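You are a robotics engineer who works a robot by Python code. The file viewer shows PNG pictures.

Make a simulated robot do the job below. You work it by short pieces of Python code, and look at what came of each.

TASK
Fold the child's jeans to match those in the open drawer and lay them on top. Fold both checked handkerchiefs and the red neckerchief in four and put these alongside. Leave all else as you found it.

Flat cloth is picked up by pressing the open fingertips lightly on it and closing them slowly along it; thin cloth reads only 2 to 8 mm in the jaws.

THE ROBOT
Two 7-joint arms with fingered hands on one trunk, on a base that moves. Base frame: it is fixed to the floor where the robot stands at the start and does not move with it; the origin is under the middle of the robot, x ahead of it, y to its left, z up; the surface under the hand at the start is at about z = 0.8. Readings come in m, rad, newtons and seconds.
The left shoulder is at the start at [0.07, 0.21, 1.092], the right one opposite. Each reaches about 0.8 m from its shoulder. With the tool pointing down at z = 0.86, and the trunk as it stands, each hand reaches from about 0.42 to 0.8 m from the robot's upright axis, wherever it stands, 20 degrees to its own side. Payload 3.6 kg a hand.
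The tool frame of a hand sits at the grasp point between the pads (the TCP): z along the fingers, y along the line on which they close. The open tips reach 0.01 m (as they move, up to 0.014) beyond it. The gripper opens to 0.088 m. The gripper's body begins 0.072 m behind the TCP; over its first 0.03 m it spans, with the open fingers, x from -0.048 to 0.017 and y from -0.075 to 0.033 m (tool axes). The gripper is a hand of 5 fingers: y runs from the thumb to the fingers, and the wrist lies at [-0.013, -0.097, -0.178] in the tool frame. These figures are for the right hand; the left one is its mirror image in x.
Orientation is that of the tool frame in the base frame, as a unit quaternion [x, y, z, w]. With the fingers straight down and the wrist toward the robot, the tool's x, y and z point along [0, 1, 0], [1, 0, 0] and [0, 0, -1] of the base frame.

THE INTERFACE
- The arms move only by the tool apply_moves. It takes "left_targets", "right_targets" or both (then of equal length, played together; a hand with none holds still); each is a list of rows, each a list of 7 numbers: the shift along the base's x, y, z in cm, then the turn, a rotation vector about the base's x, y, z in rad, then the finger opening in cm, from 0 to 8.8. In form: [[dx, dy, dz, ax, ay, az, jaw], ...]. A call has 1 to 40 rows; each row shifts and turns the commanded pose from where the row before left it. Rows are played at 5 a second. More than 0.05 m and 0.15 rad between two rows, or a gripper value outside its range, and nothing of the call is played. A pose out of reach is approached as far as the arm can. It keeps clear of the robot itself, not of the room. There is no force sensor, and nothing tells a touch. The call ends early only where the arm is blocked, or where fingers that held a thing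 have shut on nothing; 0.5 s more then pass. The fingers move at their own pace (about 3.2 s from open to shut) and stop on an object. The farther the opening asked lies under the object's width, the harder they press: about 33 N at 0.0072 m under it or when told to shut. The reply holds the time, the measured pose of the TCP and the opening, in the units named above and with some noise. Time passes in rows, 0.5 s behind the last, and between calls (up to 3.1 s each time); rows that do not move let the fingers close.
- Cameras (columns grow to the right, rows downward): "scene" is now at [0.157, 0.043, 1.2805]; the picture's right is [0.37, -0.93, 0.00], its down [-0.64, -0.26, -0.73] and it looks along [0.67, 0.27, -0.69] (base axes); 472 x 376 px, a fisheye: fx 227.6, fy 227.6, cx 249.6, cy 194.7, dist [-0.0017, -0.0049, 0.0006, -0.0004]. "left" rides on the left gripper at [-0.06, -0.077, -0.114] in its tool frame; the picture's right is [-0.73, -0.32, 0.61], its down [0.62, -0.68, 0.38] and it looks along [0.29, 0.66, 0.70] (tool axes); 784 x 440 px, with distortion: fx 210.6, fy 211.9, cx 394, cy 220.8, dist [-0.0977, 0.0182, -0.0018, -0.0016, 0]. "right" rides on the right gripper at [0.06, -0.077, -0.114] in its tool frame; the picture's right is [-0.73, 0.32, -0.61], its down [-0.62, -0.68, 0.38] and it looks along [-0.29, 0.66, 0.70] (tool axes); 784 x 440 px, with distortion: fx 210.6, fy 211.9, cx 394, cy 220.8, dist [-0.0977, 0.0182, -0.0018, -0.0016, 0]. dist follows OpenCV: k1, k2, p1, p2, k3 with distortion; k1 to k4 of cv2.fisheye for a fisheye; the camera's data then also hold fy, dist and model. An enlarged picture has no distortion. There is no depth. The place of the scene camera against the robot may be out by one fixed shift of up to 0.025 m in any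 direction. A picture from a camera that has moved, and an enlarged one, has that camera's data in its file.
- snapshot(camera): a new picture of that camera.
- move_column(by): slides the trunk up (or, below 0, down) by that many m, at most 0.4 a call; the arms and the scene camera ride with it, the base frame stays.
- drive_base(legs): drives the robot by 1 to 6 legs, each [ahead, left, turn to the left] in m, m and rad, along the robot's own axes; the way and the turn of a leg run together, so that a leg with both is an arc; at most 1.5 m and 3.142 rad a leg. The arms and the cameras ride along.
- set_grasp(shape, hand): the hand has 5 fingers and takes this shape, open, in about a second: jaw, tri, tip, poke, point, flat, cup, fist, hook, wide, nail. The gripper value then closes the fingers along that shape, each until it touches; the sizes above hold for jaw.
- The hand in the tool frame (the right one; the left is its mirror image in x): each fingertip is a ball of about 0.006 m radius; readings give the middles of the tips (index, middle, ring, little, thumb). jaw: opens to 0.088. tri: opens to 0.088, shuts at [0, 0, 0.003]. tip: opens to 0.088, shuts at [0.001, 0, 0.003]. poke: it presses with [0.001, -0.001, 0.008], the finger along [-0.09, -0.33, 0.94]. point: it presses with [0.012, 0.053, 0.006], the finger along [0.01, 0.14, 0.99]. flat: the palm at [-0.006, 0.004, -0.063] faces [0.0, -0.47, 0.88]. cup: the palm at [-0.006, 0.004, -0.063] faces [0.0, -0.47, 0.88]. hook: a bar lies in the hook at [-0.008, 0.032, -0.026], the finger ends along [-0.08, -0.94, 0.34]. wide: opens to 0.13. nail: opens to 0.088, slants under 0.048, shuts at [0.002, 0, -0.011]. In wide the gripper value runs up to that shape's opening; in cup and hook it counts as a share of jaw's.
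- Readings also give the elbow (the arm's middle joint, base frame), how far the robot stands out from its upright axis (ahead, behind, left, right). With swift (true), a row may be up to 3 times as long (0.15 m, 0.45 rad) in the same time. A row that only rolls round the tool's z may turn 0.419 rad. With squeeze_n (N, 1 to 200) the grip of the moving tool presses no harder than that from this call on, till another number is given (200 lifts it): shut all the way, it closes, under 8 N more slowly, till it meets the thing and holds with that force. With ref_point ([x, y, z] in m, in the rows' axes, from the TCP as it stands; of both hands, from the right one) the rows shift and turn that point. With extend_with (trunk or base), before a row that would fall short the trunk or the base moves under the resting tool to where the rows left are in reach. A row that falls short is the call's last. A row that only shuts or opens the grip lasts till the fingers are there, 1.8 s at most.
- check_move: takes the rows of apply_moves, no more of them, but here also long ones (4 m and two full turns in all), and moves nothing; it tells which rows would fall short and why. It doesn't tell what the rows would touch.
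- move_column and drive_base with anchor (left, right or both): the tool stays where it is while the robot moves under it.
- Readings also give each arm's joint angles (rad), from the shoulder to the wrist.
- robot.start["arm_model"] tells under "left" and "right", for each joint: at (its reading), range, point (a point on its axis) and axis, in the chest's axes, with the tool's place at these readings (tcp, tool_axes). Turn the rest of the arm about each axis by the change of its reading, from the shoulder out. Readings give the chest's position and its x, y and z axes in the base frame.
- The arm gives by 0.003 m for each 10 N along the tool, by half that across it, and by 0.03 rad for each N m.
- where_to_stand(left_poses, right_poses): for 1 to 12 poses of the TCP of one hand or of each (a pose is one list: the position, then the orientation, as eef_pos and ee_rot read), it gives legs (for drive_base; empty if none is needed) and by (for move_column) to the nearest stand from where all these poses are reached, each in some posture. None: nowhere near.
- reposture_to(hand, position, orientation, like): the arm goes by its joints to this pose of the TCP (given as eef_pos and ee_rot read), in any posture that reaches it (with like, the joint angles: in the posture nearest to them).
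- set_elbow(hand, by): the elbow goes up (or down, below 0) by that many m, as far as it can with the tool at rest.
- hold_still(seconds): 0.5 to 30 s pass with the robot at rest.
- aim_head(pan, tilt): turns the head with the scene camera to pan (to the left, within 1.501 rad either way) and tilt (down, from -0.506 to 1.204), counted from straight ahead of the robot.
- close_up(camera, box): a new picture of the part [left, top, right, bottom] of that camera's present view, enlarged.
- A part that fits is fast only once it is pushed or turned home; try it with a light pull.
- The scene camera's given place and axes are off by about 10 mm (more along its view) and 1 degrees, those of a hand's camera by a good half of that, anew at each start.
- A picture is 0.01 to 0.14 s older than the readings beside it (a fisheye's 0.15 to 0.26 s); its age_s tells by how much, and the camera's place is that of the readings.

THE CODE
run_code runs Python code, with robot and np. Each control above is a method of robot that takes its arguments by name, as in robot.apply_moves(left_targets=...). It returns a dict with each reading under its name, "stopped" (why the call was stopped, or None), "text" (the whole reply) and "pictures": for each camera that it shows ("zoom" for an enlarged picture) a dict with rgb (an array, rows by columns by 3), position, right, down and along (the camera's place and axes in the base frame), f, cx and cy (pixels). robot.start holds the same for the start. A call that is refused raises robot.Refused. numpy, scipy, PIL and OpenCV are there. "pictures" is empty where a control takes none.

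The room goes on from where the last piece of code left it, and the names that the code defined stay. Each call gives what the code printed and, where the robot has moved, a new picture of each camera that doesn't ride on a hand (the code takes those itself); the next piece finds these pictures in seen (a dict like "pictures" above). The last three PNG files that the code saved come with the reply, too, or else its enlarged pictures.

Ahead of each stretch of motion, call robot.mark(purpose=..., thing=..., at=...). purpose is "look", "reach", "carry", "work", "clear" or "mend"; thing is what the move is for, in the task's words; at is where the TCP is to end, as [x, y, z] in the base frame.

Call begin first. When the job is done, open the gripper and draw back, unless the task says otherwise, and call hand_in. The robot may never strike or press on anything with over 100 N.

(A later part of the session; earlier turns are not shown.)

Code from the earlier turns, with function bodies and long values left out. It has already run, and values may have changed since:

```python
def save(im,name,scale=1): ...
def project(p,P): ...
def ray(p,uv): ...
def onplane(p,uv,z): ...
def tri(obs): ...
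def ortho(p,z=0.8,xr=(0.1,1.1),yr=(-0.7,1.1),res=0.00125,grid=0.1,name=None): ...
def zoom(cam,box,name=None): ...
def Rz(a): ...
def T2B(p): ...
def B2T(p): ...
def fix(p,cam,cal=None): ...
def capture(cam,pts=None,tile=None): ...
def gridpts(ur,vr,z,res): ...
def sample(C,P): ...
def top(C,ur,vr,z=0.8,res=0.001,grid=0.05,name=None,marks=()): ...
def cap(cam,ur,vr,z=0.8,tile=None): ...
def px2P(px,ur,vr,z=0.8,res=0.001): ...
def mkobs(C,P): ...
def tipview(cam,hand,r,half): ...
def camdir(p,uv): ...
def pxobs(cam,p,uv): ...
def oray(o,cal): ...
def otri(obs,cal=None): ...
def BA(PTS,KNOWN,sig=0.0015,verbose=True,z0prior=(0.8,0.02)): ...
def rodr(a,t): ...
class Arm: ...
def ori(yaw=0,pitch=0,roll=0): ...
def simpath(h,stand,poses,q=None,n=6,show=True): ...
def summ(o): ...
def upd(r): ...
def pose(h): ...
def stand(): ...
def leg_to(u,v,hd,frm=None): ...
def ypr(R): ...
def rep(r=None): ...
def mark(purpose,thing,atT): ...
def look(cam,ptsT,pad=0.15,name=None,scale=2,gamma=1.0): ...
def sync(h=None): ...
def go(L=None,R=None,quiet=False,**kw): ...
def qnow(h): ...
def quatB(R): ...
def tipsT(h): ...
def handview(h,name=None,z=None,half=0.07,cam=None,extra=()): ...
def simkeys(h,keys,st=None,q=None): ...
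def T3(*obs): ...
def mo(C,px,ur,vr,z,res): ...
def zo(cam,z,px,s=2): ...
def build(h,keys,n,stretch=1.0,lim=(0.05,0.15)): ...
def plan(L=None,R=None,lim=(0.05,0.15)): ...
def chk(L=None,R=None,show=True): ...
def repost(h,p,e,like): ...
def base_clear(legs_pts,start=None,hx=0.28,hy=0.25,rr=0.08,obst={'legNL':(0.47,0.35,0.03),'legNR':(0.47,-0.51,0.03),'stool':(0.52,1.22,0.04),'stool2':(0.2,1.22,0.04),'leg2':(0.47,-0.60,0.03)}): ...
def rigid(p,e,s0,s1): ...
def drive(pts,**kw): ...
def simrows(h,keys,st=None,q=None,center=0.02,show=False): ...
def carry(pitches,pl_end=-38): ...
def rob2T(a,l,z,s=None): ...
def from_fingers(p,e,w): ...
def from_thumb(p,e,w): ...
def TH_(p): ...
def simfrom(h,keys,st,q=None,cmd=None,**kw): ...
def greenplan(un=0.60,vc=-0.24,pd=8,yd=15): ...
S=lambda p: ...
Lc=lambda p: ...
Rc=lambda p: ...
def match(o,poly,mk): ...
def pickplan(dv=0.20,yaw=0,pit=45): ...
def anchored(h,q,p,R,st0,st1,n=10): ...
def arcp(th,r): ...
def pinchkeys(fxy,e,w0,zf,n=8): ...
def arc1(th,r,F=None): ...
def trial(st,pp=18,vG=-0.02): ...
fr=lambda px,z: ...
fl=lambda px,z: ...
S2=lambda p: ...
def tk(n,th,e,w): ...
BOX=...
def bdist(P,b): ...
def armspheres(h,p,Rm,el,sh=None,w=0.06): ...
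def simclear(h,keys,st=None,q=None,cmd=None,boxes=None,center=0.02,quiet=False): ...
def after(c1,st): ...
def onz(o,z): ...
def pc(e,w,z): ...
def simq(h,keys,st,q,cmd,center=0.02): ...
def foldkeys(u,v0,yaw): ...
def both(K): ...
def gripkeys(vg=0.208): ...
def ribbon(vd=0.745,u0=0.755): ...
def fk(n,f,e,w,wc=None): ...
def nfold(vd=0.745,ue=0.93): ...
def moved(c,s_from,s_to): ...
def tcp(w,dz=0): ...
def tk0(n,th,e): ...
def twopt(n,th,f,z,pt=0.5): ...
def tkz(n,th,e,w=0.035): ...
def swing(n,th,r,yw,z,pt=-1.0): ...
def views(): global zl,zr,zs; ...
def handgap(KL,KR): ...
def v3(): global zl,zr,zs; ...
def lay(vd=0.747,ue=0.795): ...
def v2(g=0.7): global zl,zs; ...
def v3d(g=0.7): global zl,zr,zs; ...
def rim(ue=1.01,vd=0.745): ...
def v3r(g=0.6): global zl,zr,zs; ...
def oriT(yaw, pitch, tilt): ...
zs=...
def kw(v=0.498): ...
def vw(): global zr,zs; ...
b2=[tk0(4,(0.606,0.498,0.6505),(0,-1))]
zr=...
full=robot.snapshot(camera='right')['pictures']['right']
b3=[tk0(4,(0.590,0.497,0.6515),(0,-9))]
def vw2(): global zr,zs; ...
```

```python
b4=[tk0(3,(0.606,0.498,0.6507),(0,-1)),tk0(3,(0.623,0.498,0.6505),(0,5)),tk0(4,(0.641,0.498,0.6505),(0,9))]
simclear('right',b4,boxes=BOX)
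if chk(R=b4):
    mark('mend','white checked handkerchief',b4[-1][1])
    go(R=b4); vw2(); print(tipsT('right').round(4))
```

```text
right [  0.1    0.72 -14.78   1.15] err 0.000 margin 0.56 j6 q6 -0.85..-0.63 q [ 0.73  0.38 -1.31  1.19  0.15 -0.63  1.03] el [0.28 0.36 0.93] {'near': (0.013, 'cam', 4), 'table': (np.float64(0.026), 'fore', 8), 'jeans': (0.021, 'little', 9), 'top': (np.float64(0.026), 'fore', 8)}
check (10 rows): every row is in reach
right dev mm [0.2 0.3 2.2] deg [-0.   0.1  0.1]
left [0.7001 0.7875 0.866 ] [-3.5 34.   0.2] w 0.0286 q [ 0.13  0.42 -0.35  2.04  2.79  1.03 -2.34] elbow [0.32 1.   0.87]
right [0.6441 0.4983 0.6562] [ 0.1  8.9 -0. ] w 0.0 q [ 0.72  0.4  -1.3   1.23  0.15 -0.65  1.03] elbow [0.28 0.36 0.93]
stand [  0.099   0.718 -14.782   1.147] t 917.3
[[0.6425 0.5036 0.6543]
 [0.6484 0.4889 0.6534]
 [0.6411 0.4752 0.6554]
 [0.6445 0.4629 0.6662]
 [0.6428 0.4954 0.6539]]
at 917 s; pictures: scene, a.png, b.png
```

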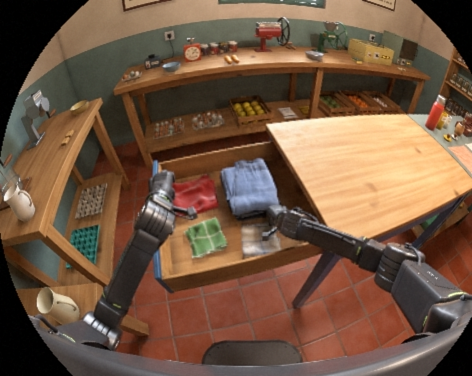

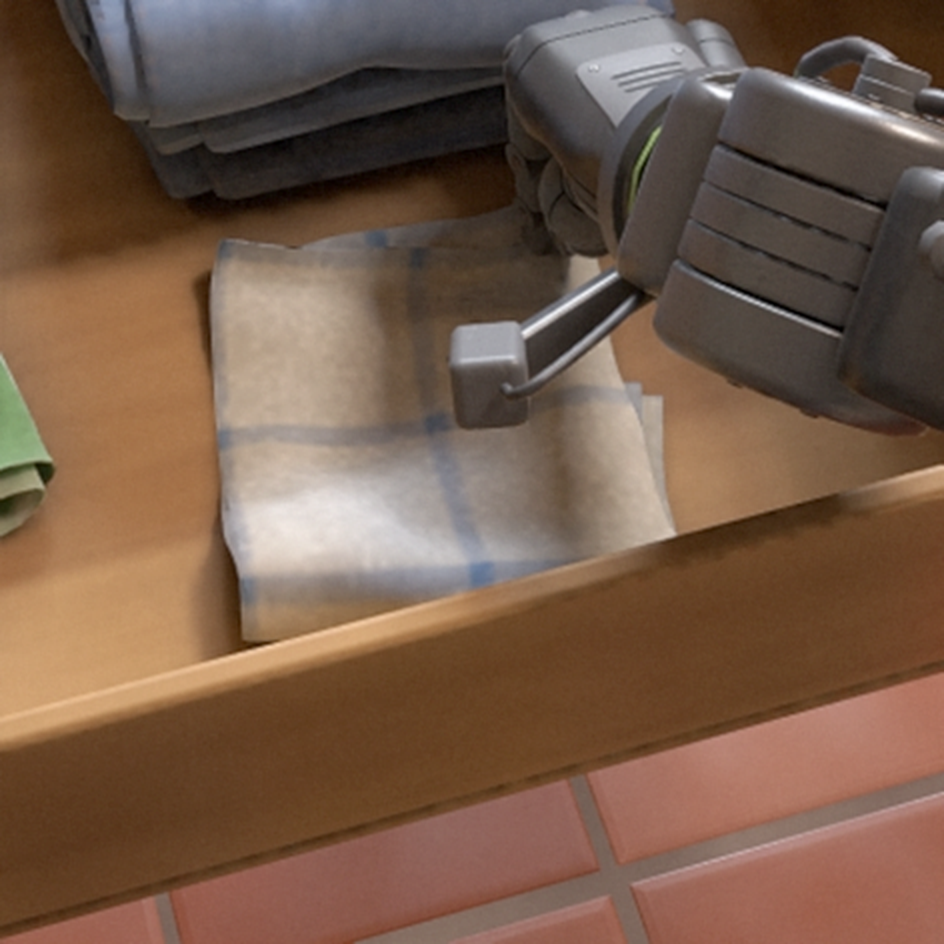

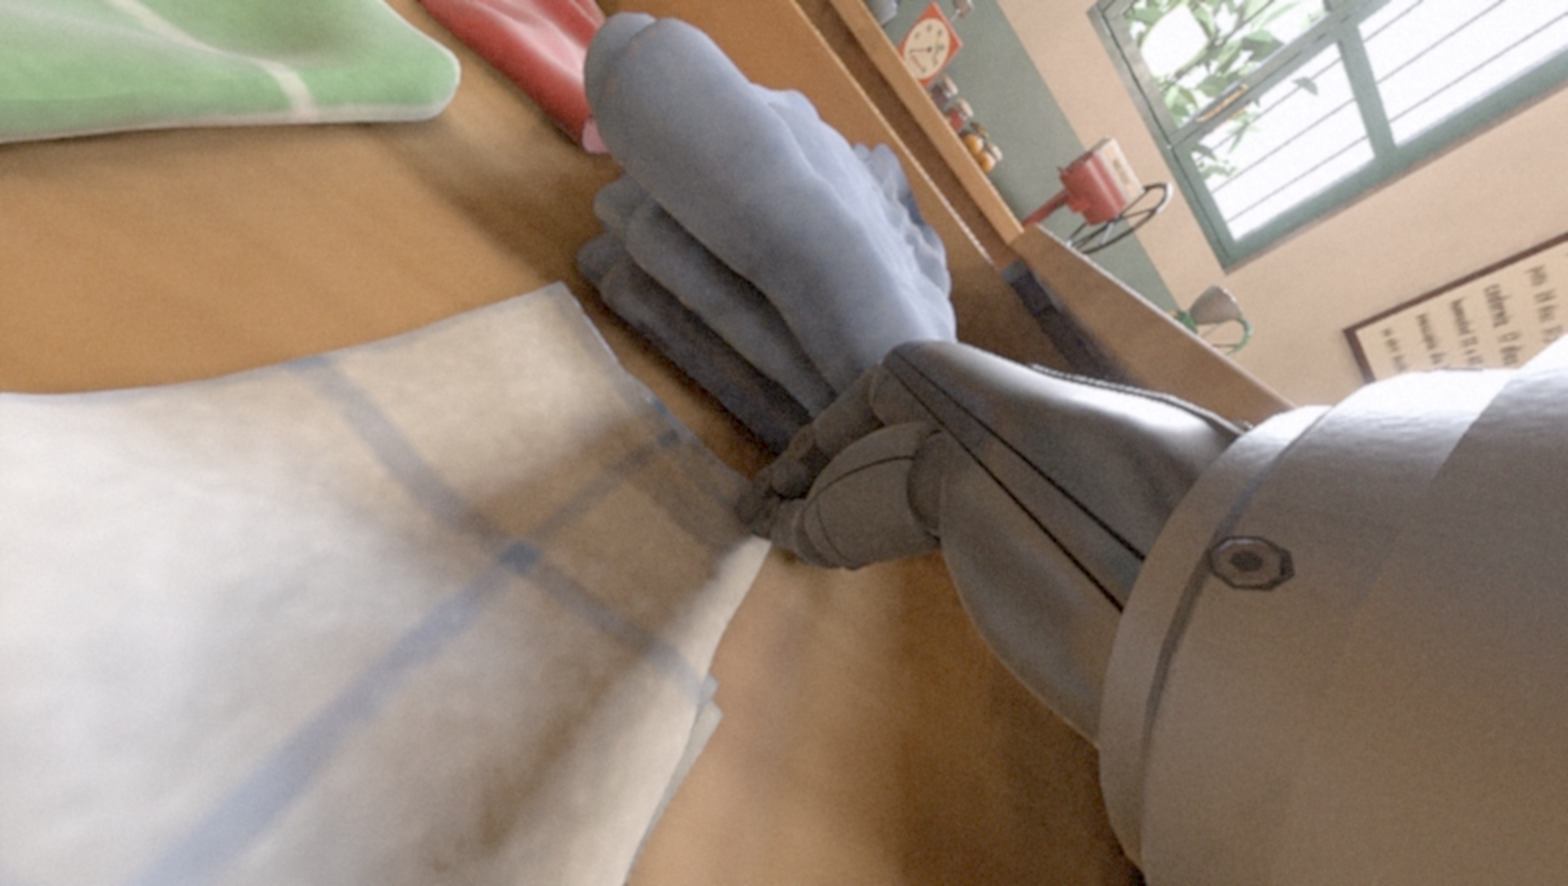

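```python
print('D',T3(S((663,397)),Rc((722,714))),'A',T3(S((640,383)),Rc((717,683))))
for px in [(770,542),(740,595),(712,660),(700,710),(680,770),(650,835),(630,880)]: print('top hem',onz(Rc(px),0.652))
for px in [(700,755),(670,800)]: print('bot hem',onz(Rc(px),0.648))
print('spine',T3(S((221,240)),Rc((561,282))),'foldL',onz(S((242,640)),0.652),'cross',T3(S((438,425)),Rc((520,557))))
zr=look('right',[(0.55,0.475,0.65),(0.61,0.475,0.65),(0.61,0.52,0.65),(0.55,0.52,0.65)],name='b.png',gamma=0.8,pad=0.3)
zs=look('scene',[(0.55,0.475,0.65),(0.61,0.475,0.65),(0.61,0.52,0.65),(0.55,0.52,0.65)],name='a.png',gamma=0.8,pad=0.3)
```

```text
D (array([0.584, 0.488, 0.65 ]), array([0.9, 0.9])) A (array([0.589, 0.493, 0.652]), array([0.9, 0.9]))
top hem [0.637 0.492 0.652]
top hem [0.613 0.496 0.652]
top hem [0.593 0.498 0.652]
top hem [0.581 0.497 0.652]
top hem [0.569 0.496 0.652]
top hem [0.558 0.498 0.652]
top hem [0.552 0.499 0.652]
bot hem [0.574 0.49  0.648]
bot hem [0.565 0.494 0.648]
spine (array([0.665, 0.6  , 0.66 ]), array([0.7, 0.7])) foldL [0.544 0.625 0.652] cross (array([0.591, 0.554, 0.654]), array([0.9, 0.9]))
at 917 s; pictures: b.png, a.png
```

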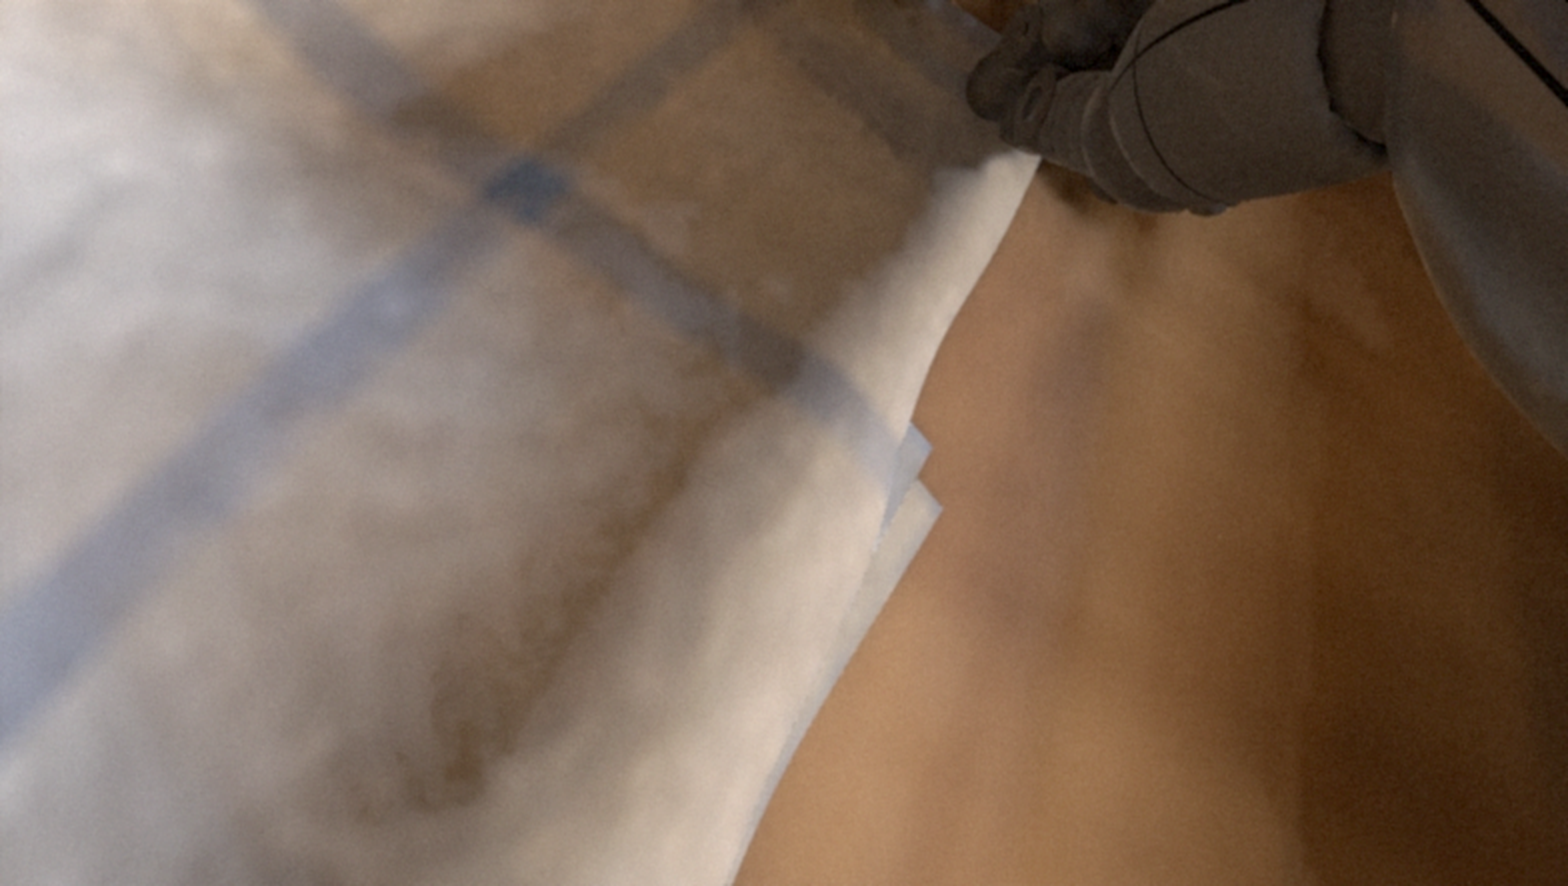

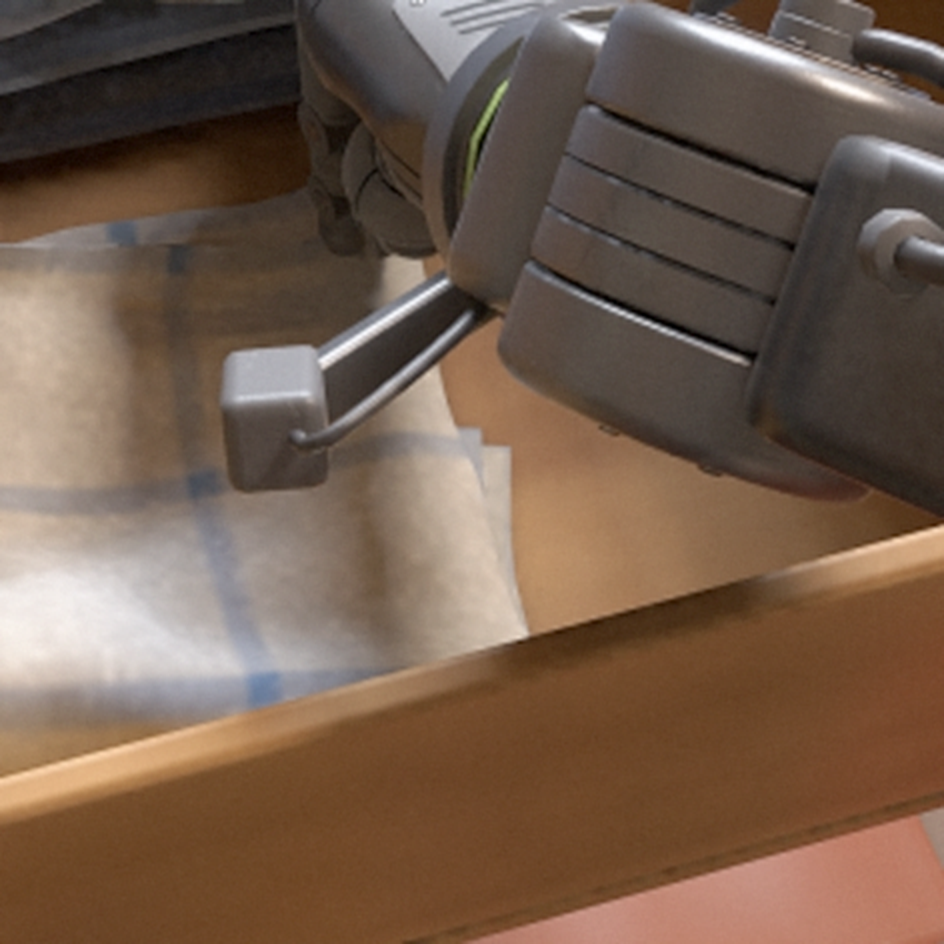

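```python
f=(0.649,0.4925)
k1=[(2,(0.643,0.497,0.667),(0,7),0.0),twopt(6,(0.581,0.4915),f,0.668,2.0)]
k2=[twopt(3,(0.581,0.4915),f,0.6535,2.0)]
k3=[twopt(5,(0.606,0.4885),f,0.6535,2.6),twopt(5,(0.630,0.486),f,0.6535,4.0)]
print(k1[1],k3); simclear('right',k1+k2+k3,boxes=BOX)
if chk(R=k1+k2+k3):
    mark('mend','white checked handkerchief',k3[-1][1])
    go(R=k1); print(tipsT('right').round(4))
    zr=look('right',[(0.55,0.475,0.65),(0.66,0.475,0.65),(0.66,0.53,0.65),(0.55,0.53,0.65)],name='b.png',gamma=0.7,pad=0.2)
    zs=look('scene',[(0.50,0.46,0.65),(0.68,0.46,0.65),(0.68,0.64,0.65),(0.50,0.64,0.65)],name='a.png',gamma=0.8,pad=0.05)
```

```text
(6, (np.float64(0.615), np.float64(0.492), 0.668), (0.8425242607404145, 2.0), 0.05600735254367728) [(5, (np.float64(0.6275), np.float64(0.4905), 0.6535), (5.31454566994475, 2.6), 0.031185645763378404), (5, (np.float64(0.6395), np.float64(0.48924999999999996), 0.6535), (18.88608736970929, 4.0), 0.008081085628023219)]
right [  0.1    0.72 -14.78   1.15] err 0.000 margin 0.65 j6 q6 -0.77..-0.40 q [ 0.92  0.43 -1.55  1.1   0.8  -0.4   0.44] el [0.31 0.34 0.97] {'near': (0.011, 'cam', 10), 'table': (0.009, 'wrist', 20), 'jeans': (0.007, 'little', 20), 'top': (0.009, 'wrist', 20)}
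check (21 rows): every row is in reach
right dev mm [ 0.  -1.2 -0.1] deg [ 0.1 -0.2 -0.4]
left [0.7005 0.7873 0.8657] [-3.5 34.   0.2] w 0.0286 q [ 0.13  0.42 -0.35  2.04  2.79  1.03 -2.34] elbow [0.32 1.   0.87]
right [0.615  0.4908 0.6679] [0.5 2.2 0.1] w 0.0559 q [ 0.77  0.49 -1.35  1.38  0.34 -0.78  0.96] elbow [0.28 0.33 0.95]
stand [  0.099   0.718 -14.782   1.146] t 920.2
[[0.6479 0.4958 0.6651]
 [0.6477 0.4828 0.6662]
 [0.6492 0.4682 0.6691]
 [0.6483 0.4564 0.6786]
 [0.5805 0.4903 0.6647]]
at 920 s; pictures: scene, b.png, a.png
```

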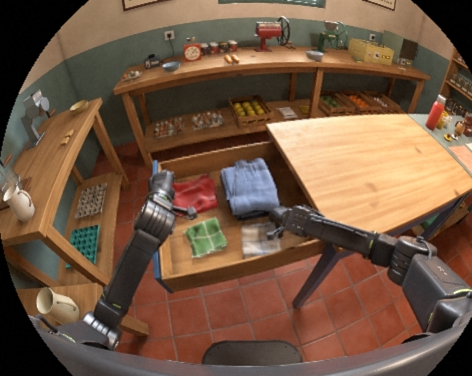

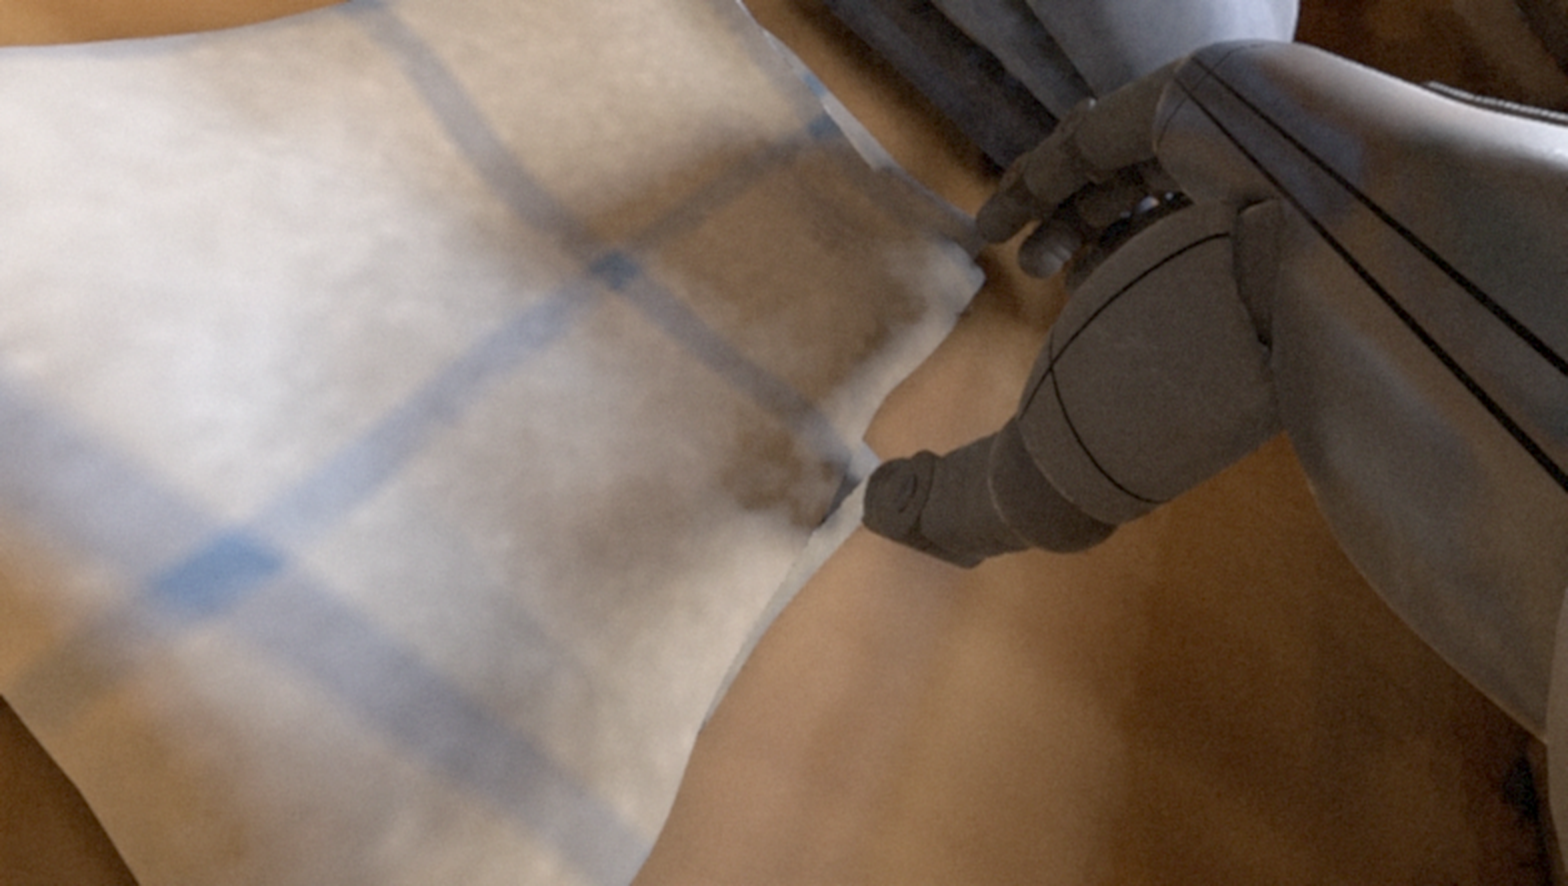

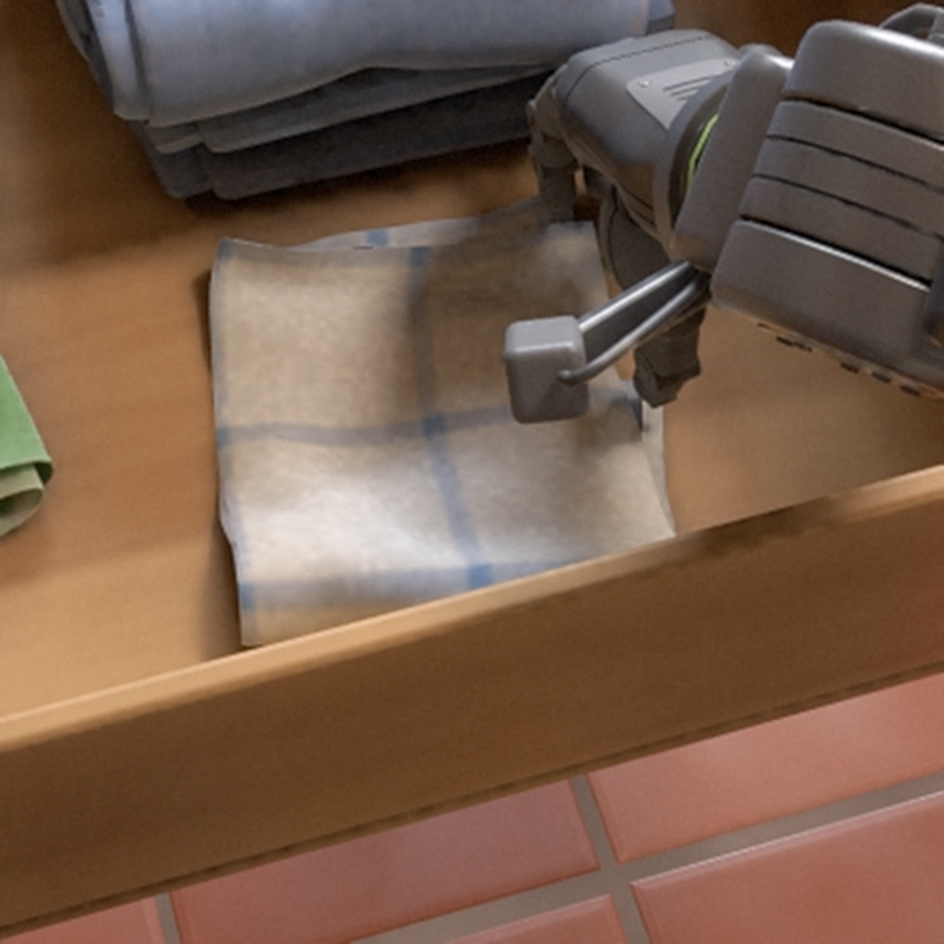

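```python
upd()
print(rep())
print(tipsT('right'))
print(k2); print(k3)
vw2()
```

```text
Traceback (most recent call last):
  File "code422", line 1, in <module>
    upd()
    ~~~^^
TypeError: upd() missing 1 required positional argument: 'r'
at 920 s; pictures: none, as the robot has not moved
```

```python
rep(); print(tipsT('right').round(4)); vw2()
```

```text
left [0.7005 0.7873 0.8657] [-3.5 34.   0.2] w 0.0286 q [ 0.13  0.42 -0.35  2.04  2.79  1.03 -2.34] elbow [0.32 1.   0.87]
right [0.615  0.4908 0.6679] [0.5 2.2 0.1] w 0.0559 q [ 0.77  0.49 -1.35  1.38  0.34 -0.78  0.96] elbow [0.28 0.33 0.95]
stand [  0.099   0.718 -14.782   1.146] t 920.2
[[0.6479 0.4958 0.6651]
 [0.6477 0.4828 0.6662]
 [0.6492 0.4682 0.6691]
 [0.6483 0.4564 0.6786]
 [0.5805 0.4903 0.6647]]
at 920 s; pictures: a.png, b.png
```

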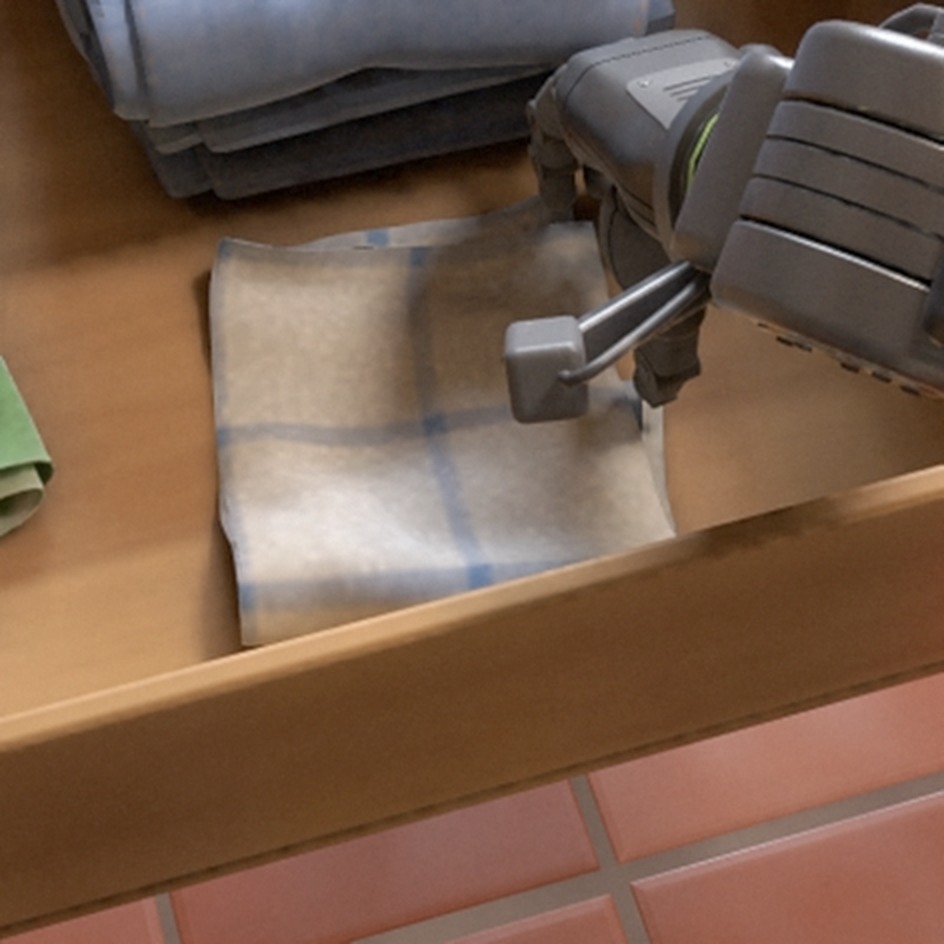

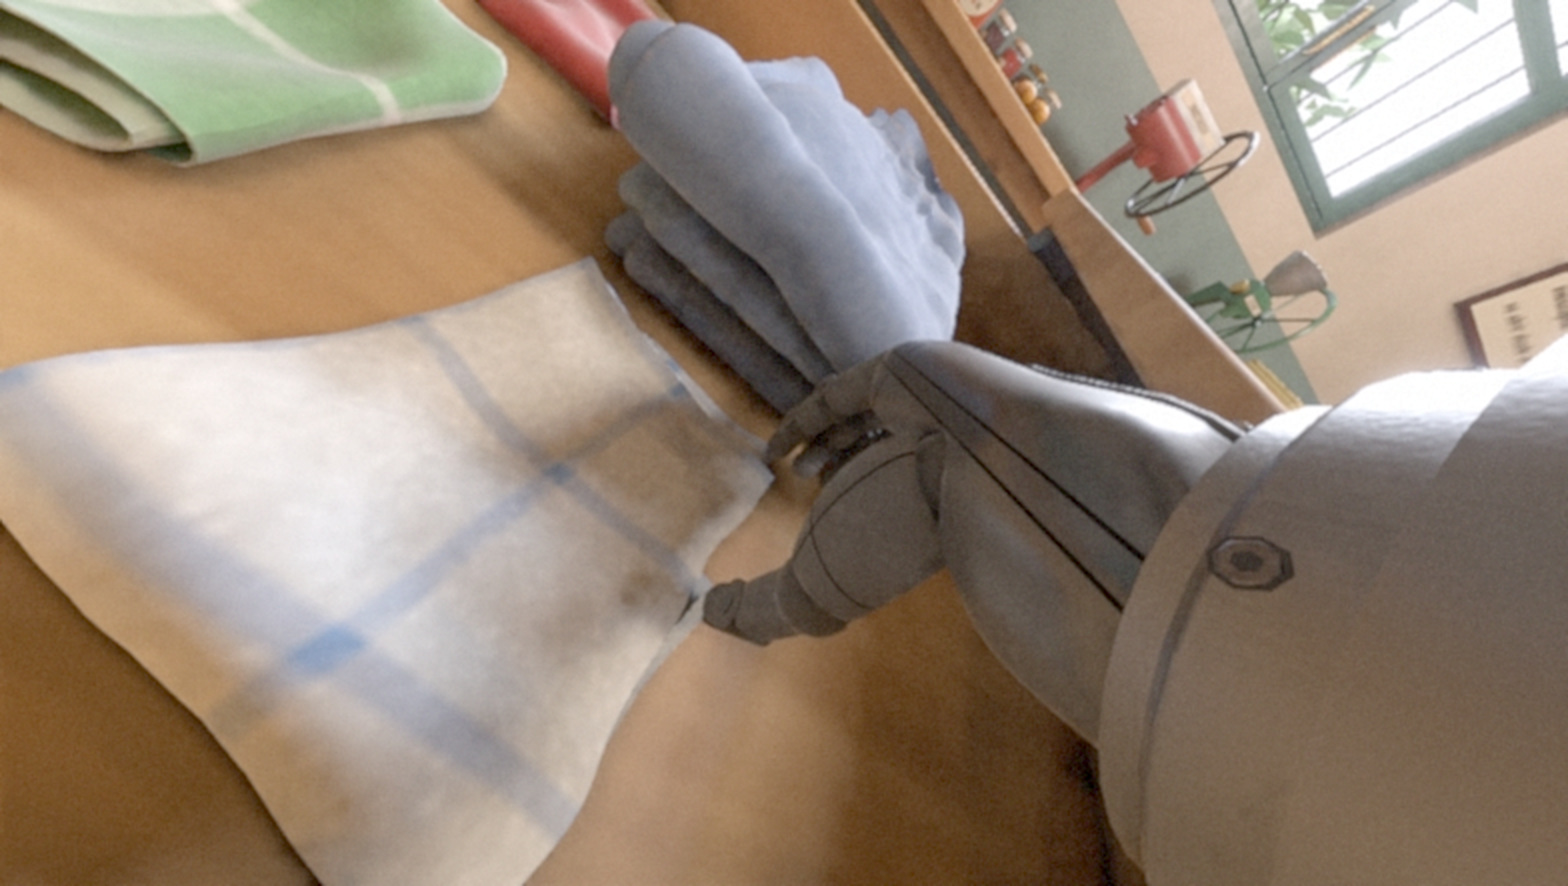

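```python
from PIL import Image, ImageDraw
def overlay(z,cam,ptsT,name,gamma=0.6,scale=2,cols=None):
    im=(255*(z['rgb']/255.)**gamma).astype(np.uint8)
    I=Image.fromarray(im).resize((im.shape[1]*scale,im.shape[0]*scale),Image.LANCZOS); d=ImageDraw.Draw(I)
    U=project(fix(z,cam),T2B(np.array(ptsT)))*scale
    for i,(x,y) in enumerate(U):
        c=(255,0,0) if cols is None else cols[i]
        d.ellipse([x-4,y-4,x+4,y+4],outline=c,width=2)
    I.save(name)
pts=[(0.581,0.4915,0.649),(0.645,0.496,0.649),(0.649,0.4925,0.649),(0.606,0.4885,0.649),(0.630,0.486,0.649)]
zr=look('right',[(0.56,0.48,0.65),(0.67,0.48,0.65),(0.67,0.52,0.65),(0.56,0.52,0.65)],pad=0.1)
overlay(zr,'right',pts,'b.png')
zs=look('scene',[(0.56,0.47,0.65),(0.67,0.47,0.65),(0.67,0.52,0.65),(0.56,0.52,0.65)],pad=0.1)
overlay(zs,'scene',pts,'a.png')
```

```text
at 920 s; pictures: b.png, a.png
```

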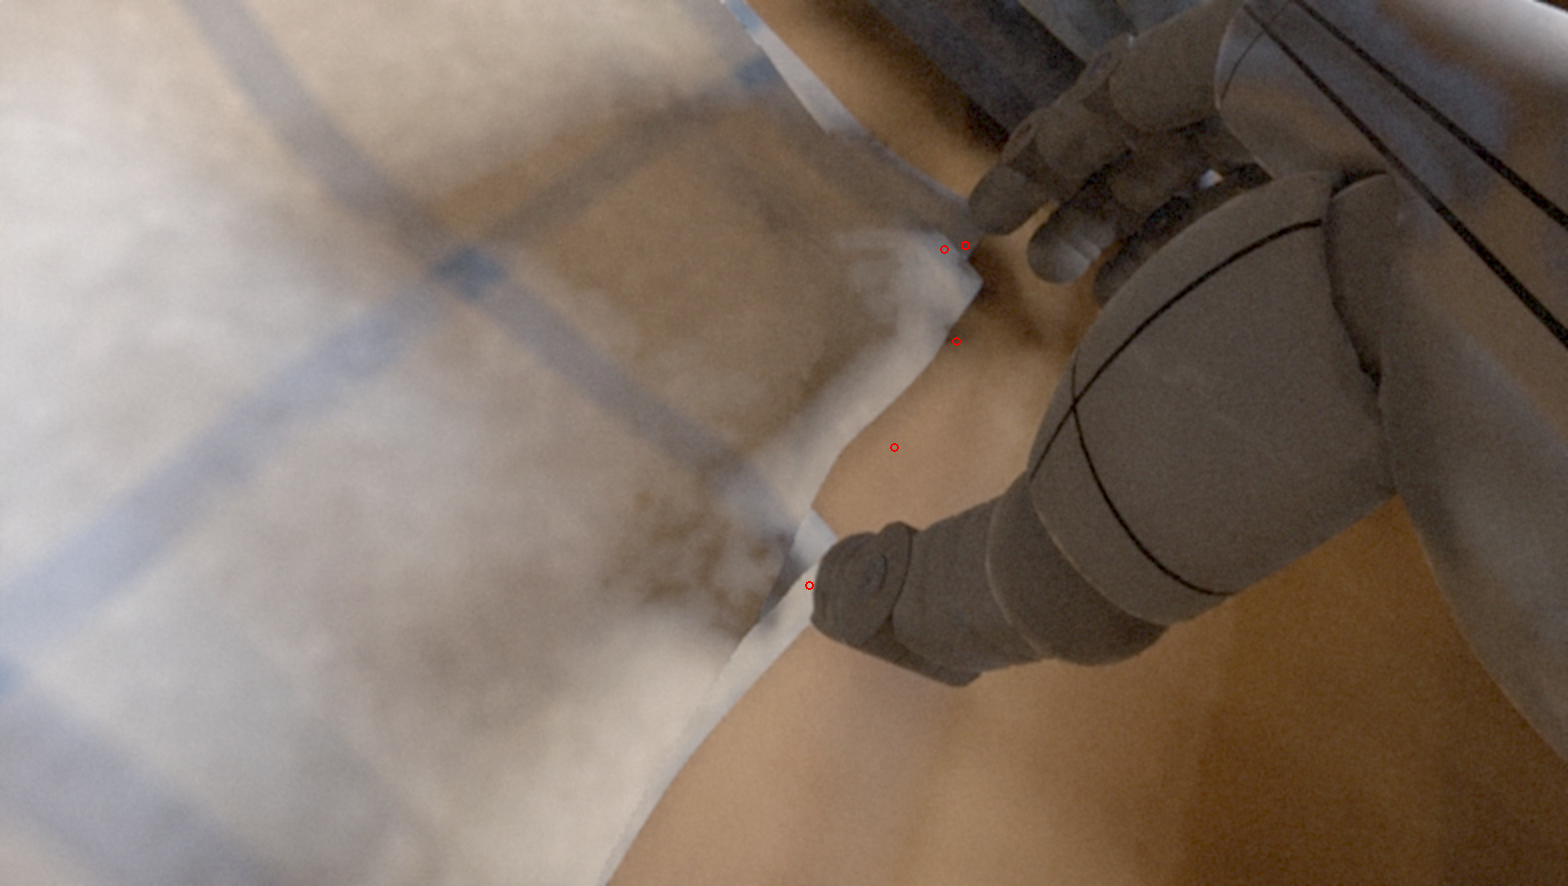

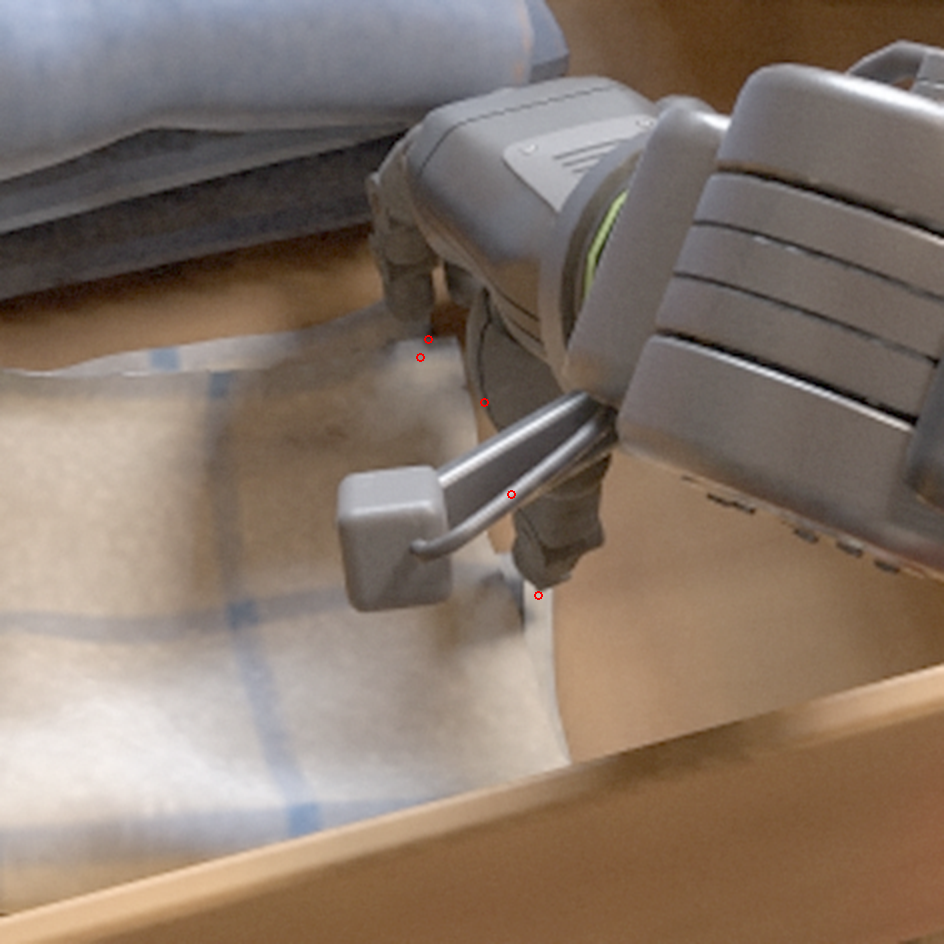

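```python
f=(0.646,0.494)
k2=[twopt(3,(0.581,0.4915),f,0.6535,2.0)]
chk(R=k2); simclear('right',k2)
mark('work','white checked handkerchief',(0.6135,0.493,0.6535))
go(R=k2)
print(tipsT('right').round(4))
zr=look('right',[(0.56,0.48,0.65),(0.67,0.48,0.65),(0.67,0.52,0.65),(0.56,0.52,0.65)],pad=0.2,name='b.png',gamma=0.6)
```

```text
check (3 rows): every row is in reach
right [  0.1    0.72 -14.78   1.15] err 0.000 margin 0.67 j6 q6 -0.75..-0.71 q [ 0.77  0.46 -1.37  1.29  0.35 -0.71  0.92] el [0.28 0.34 0.94] {'near': (0.009, 'cam', 2), 'table': (np.float64(0.029), 'fore', 2), 'jeans': (0.018, 'little', 0), 'top': (np.float64(0.029), 'fore', 2)}
right dev mm [ 0.5 -1.4  3.4] deg [ 0.1  0.1 -0.1]
left [0.6998 0.7877 0.866 ] [-3.5 34.   0.2] w 0.0286 q [ 0.13  0.42 -0.35  2.04  2.79  1.03 -2.34] elbow [0.32 1.   0.87]
right [0.614  0.4914 0.6569] [2.1 1.9 0.1] w 0.0525 q [ 0.77  0.48 -1.37  1.33  0.35 -0.73  0.92] elbow [0.28 0.33 0.94]
stand [  0.099   0.718 -14.782   1.146] t 921.1
[[0.6463 0.497  0.6542]
 [0.6458 0.4836 0.6552]
 [0.6479 0.4689 0.6578]
 [0.6469 0.457  0.6668]
 [0.5814 0.4899 0.6533]]
at 921 s; pictures: scene, b.png
```

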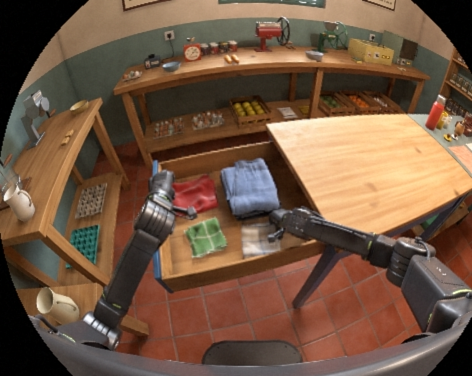

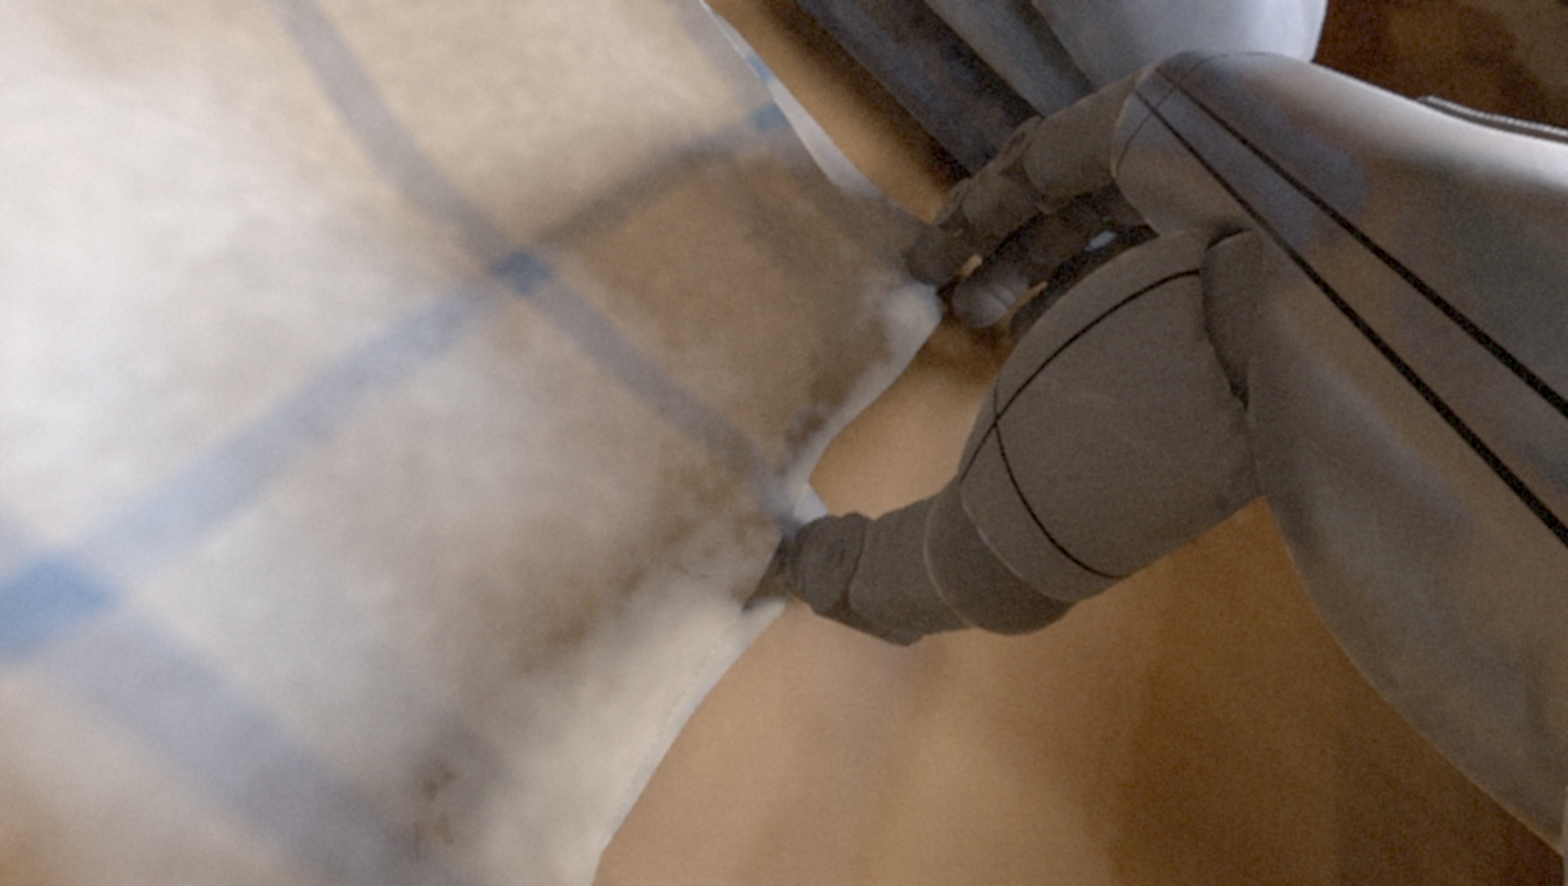

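```python
f=(0.646,0.4935)
k3a=[twopt(5,(0.604,0.4875),f,0.6535,2.6)]
chk(R=k3a); simclear('right',k3a)
mark('work','white checked handkerchief',k3a[0][1])
go(R=k3a)
print(tipsT('right').round(4))
vw2()
```

```text
check (5 rows): every row is in reach
right [  0.1    0.72 -14.78   1.15] err 0.000 margin 0.72 j6 q6 -0.69..-0.60 q [ 0.82  0.45 -1.42  1.22  0.48 -0.6   0.78] el [0.29 0.34 0.95] {'near': (0.009, 'cam', 0), 'table': (np.float64(0.023), 'fore', 4), 'jeans': (0.016, 'little', 3), 'top': (np.float64(0.023), 'fore', 4)}
right dev mm [ 0.  -1.7  2.8] deg [-0.1  0.3 -0.4]
left [0.7    0.7874 0.866 ] [-3.5 34.   0.2] w 0.0286 q [ 0.14  0.42 -0.35  2.04  2.79  1.03 -2.34] elbow [0.32 1.   0.87]
right [0.625  0.4888 0.6563] [ 7.8  2.3 -0. ] w 0.0333 q [ 0.82  0.47 -1.42  1.26  0.47 -0.62  0.79] elbow [0.29 0.33 0.95]
stand [  0.099   0.718 -14.782   1.146] t 922.7
[[0.6449 0.4971 0.6539]
 [0.6479 0.483  0.6544]
 [0.6469 0.4683 0.6568]
 [0.65   0.457  0.667 ]
 [0.6062 0.4863 0.6535]]
at 923 s; pictures: scene, a.png, b.png
```

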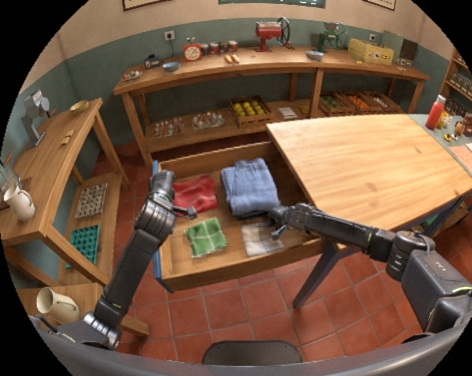

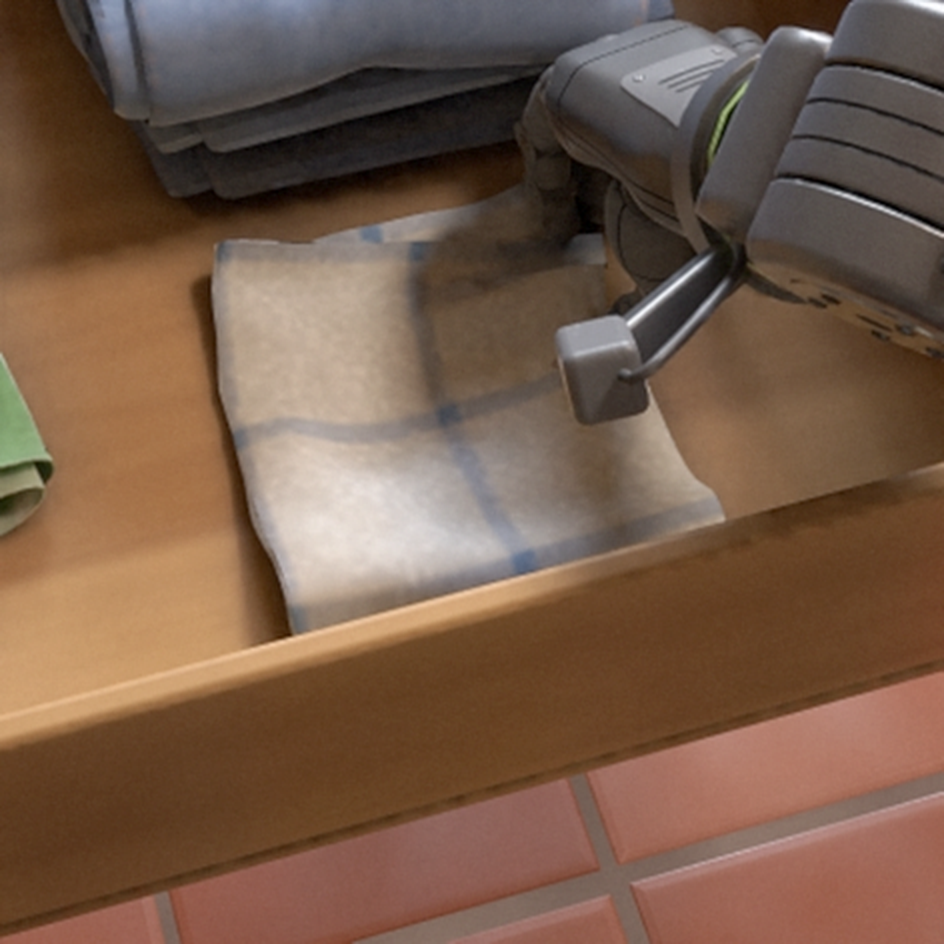

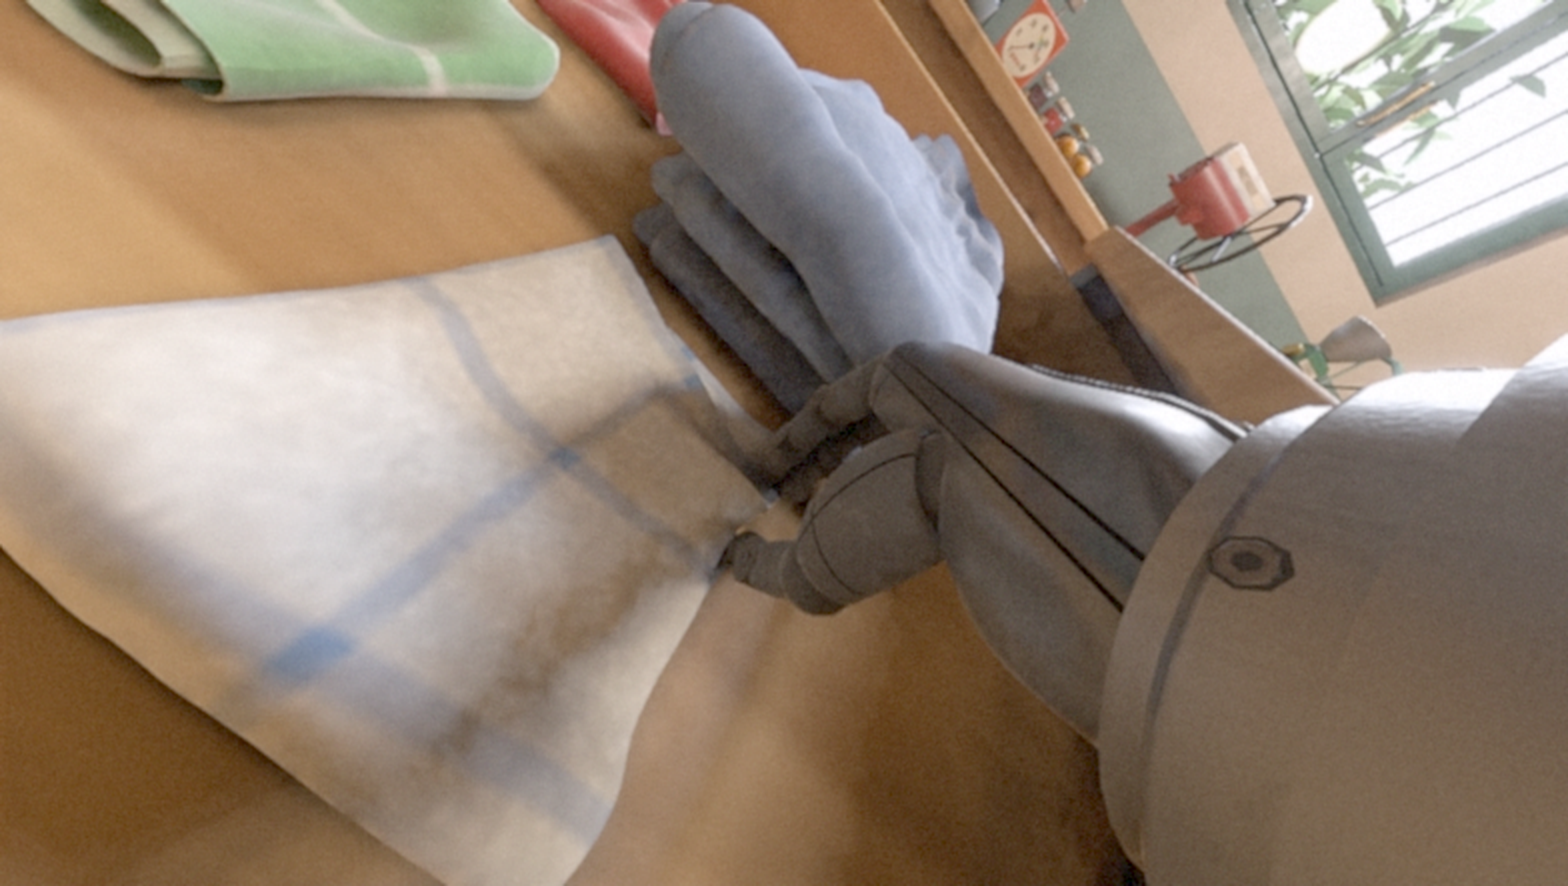

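```python
zr=look('right',[(0.58,0.475,0.65),(0.67,0.475,0.65),(0.67,0.52,0.65),(0.58,0.52,0.65)],pad=0.15,name='b.png',gamma=0.5)
zs=look('scene',[(0.52,0.46,0.65),(0.67,0.46,0.65),(0.67,0.55,0.65),(0.52,0.55,0.65)],pad=0.1,name='a.png',gamma=0.6)
zl=look('left',[(0.50,0.46,0.65),(0.68,0.46,0.65),(0.68,0.64,0.65),(0.50,0.64,0.65)],pad=0.1,name='c.png',gamma=0.7)
```

```text
at 923 s; pictures: b.png, a.png, c.png
```

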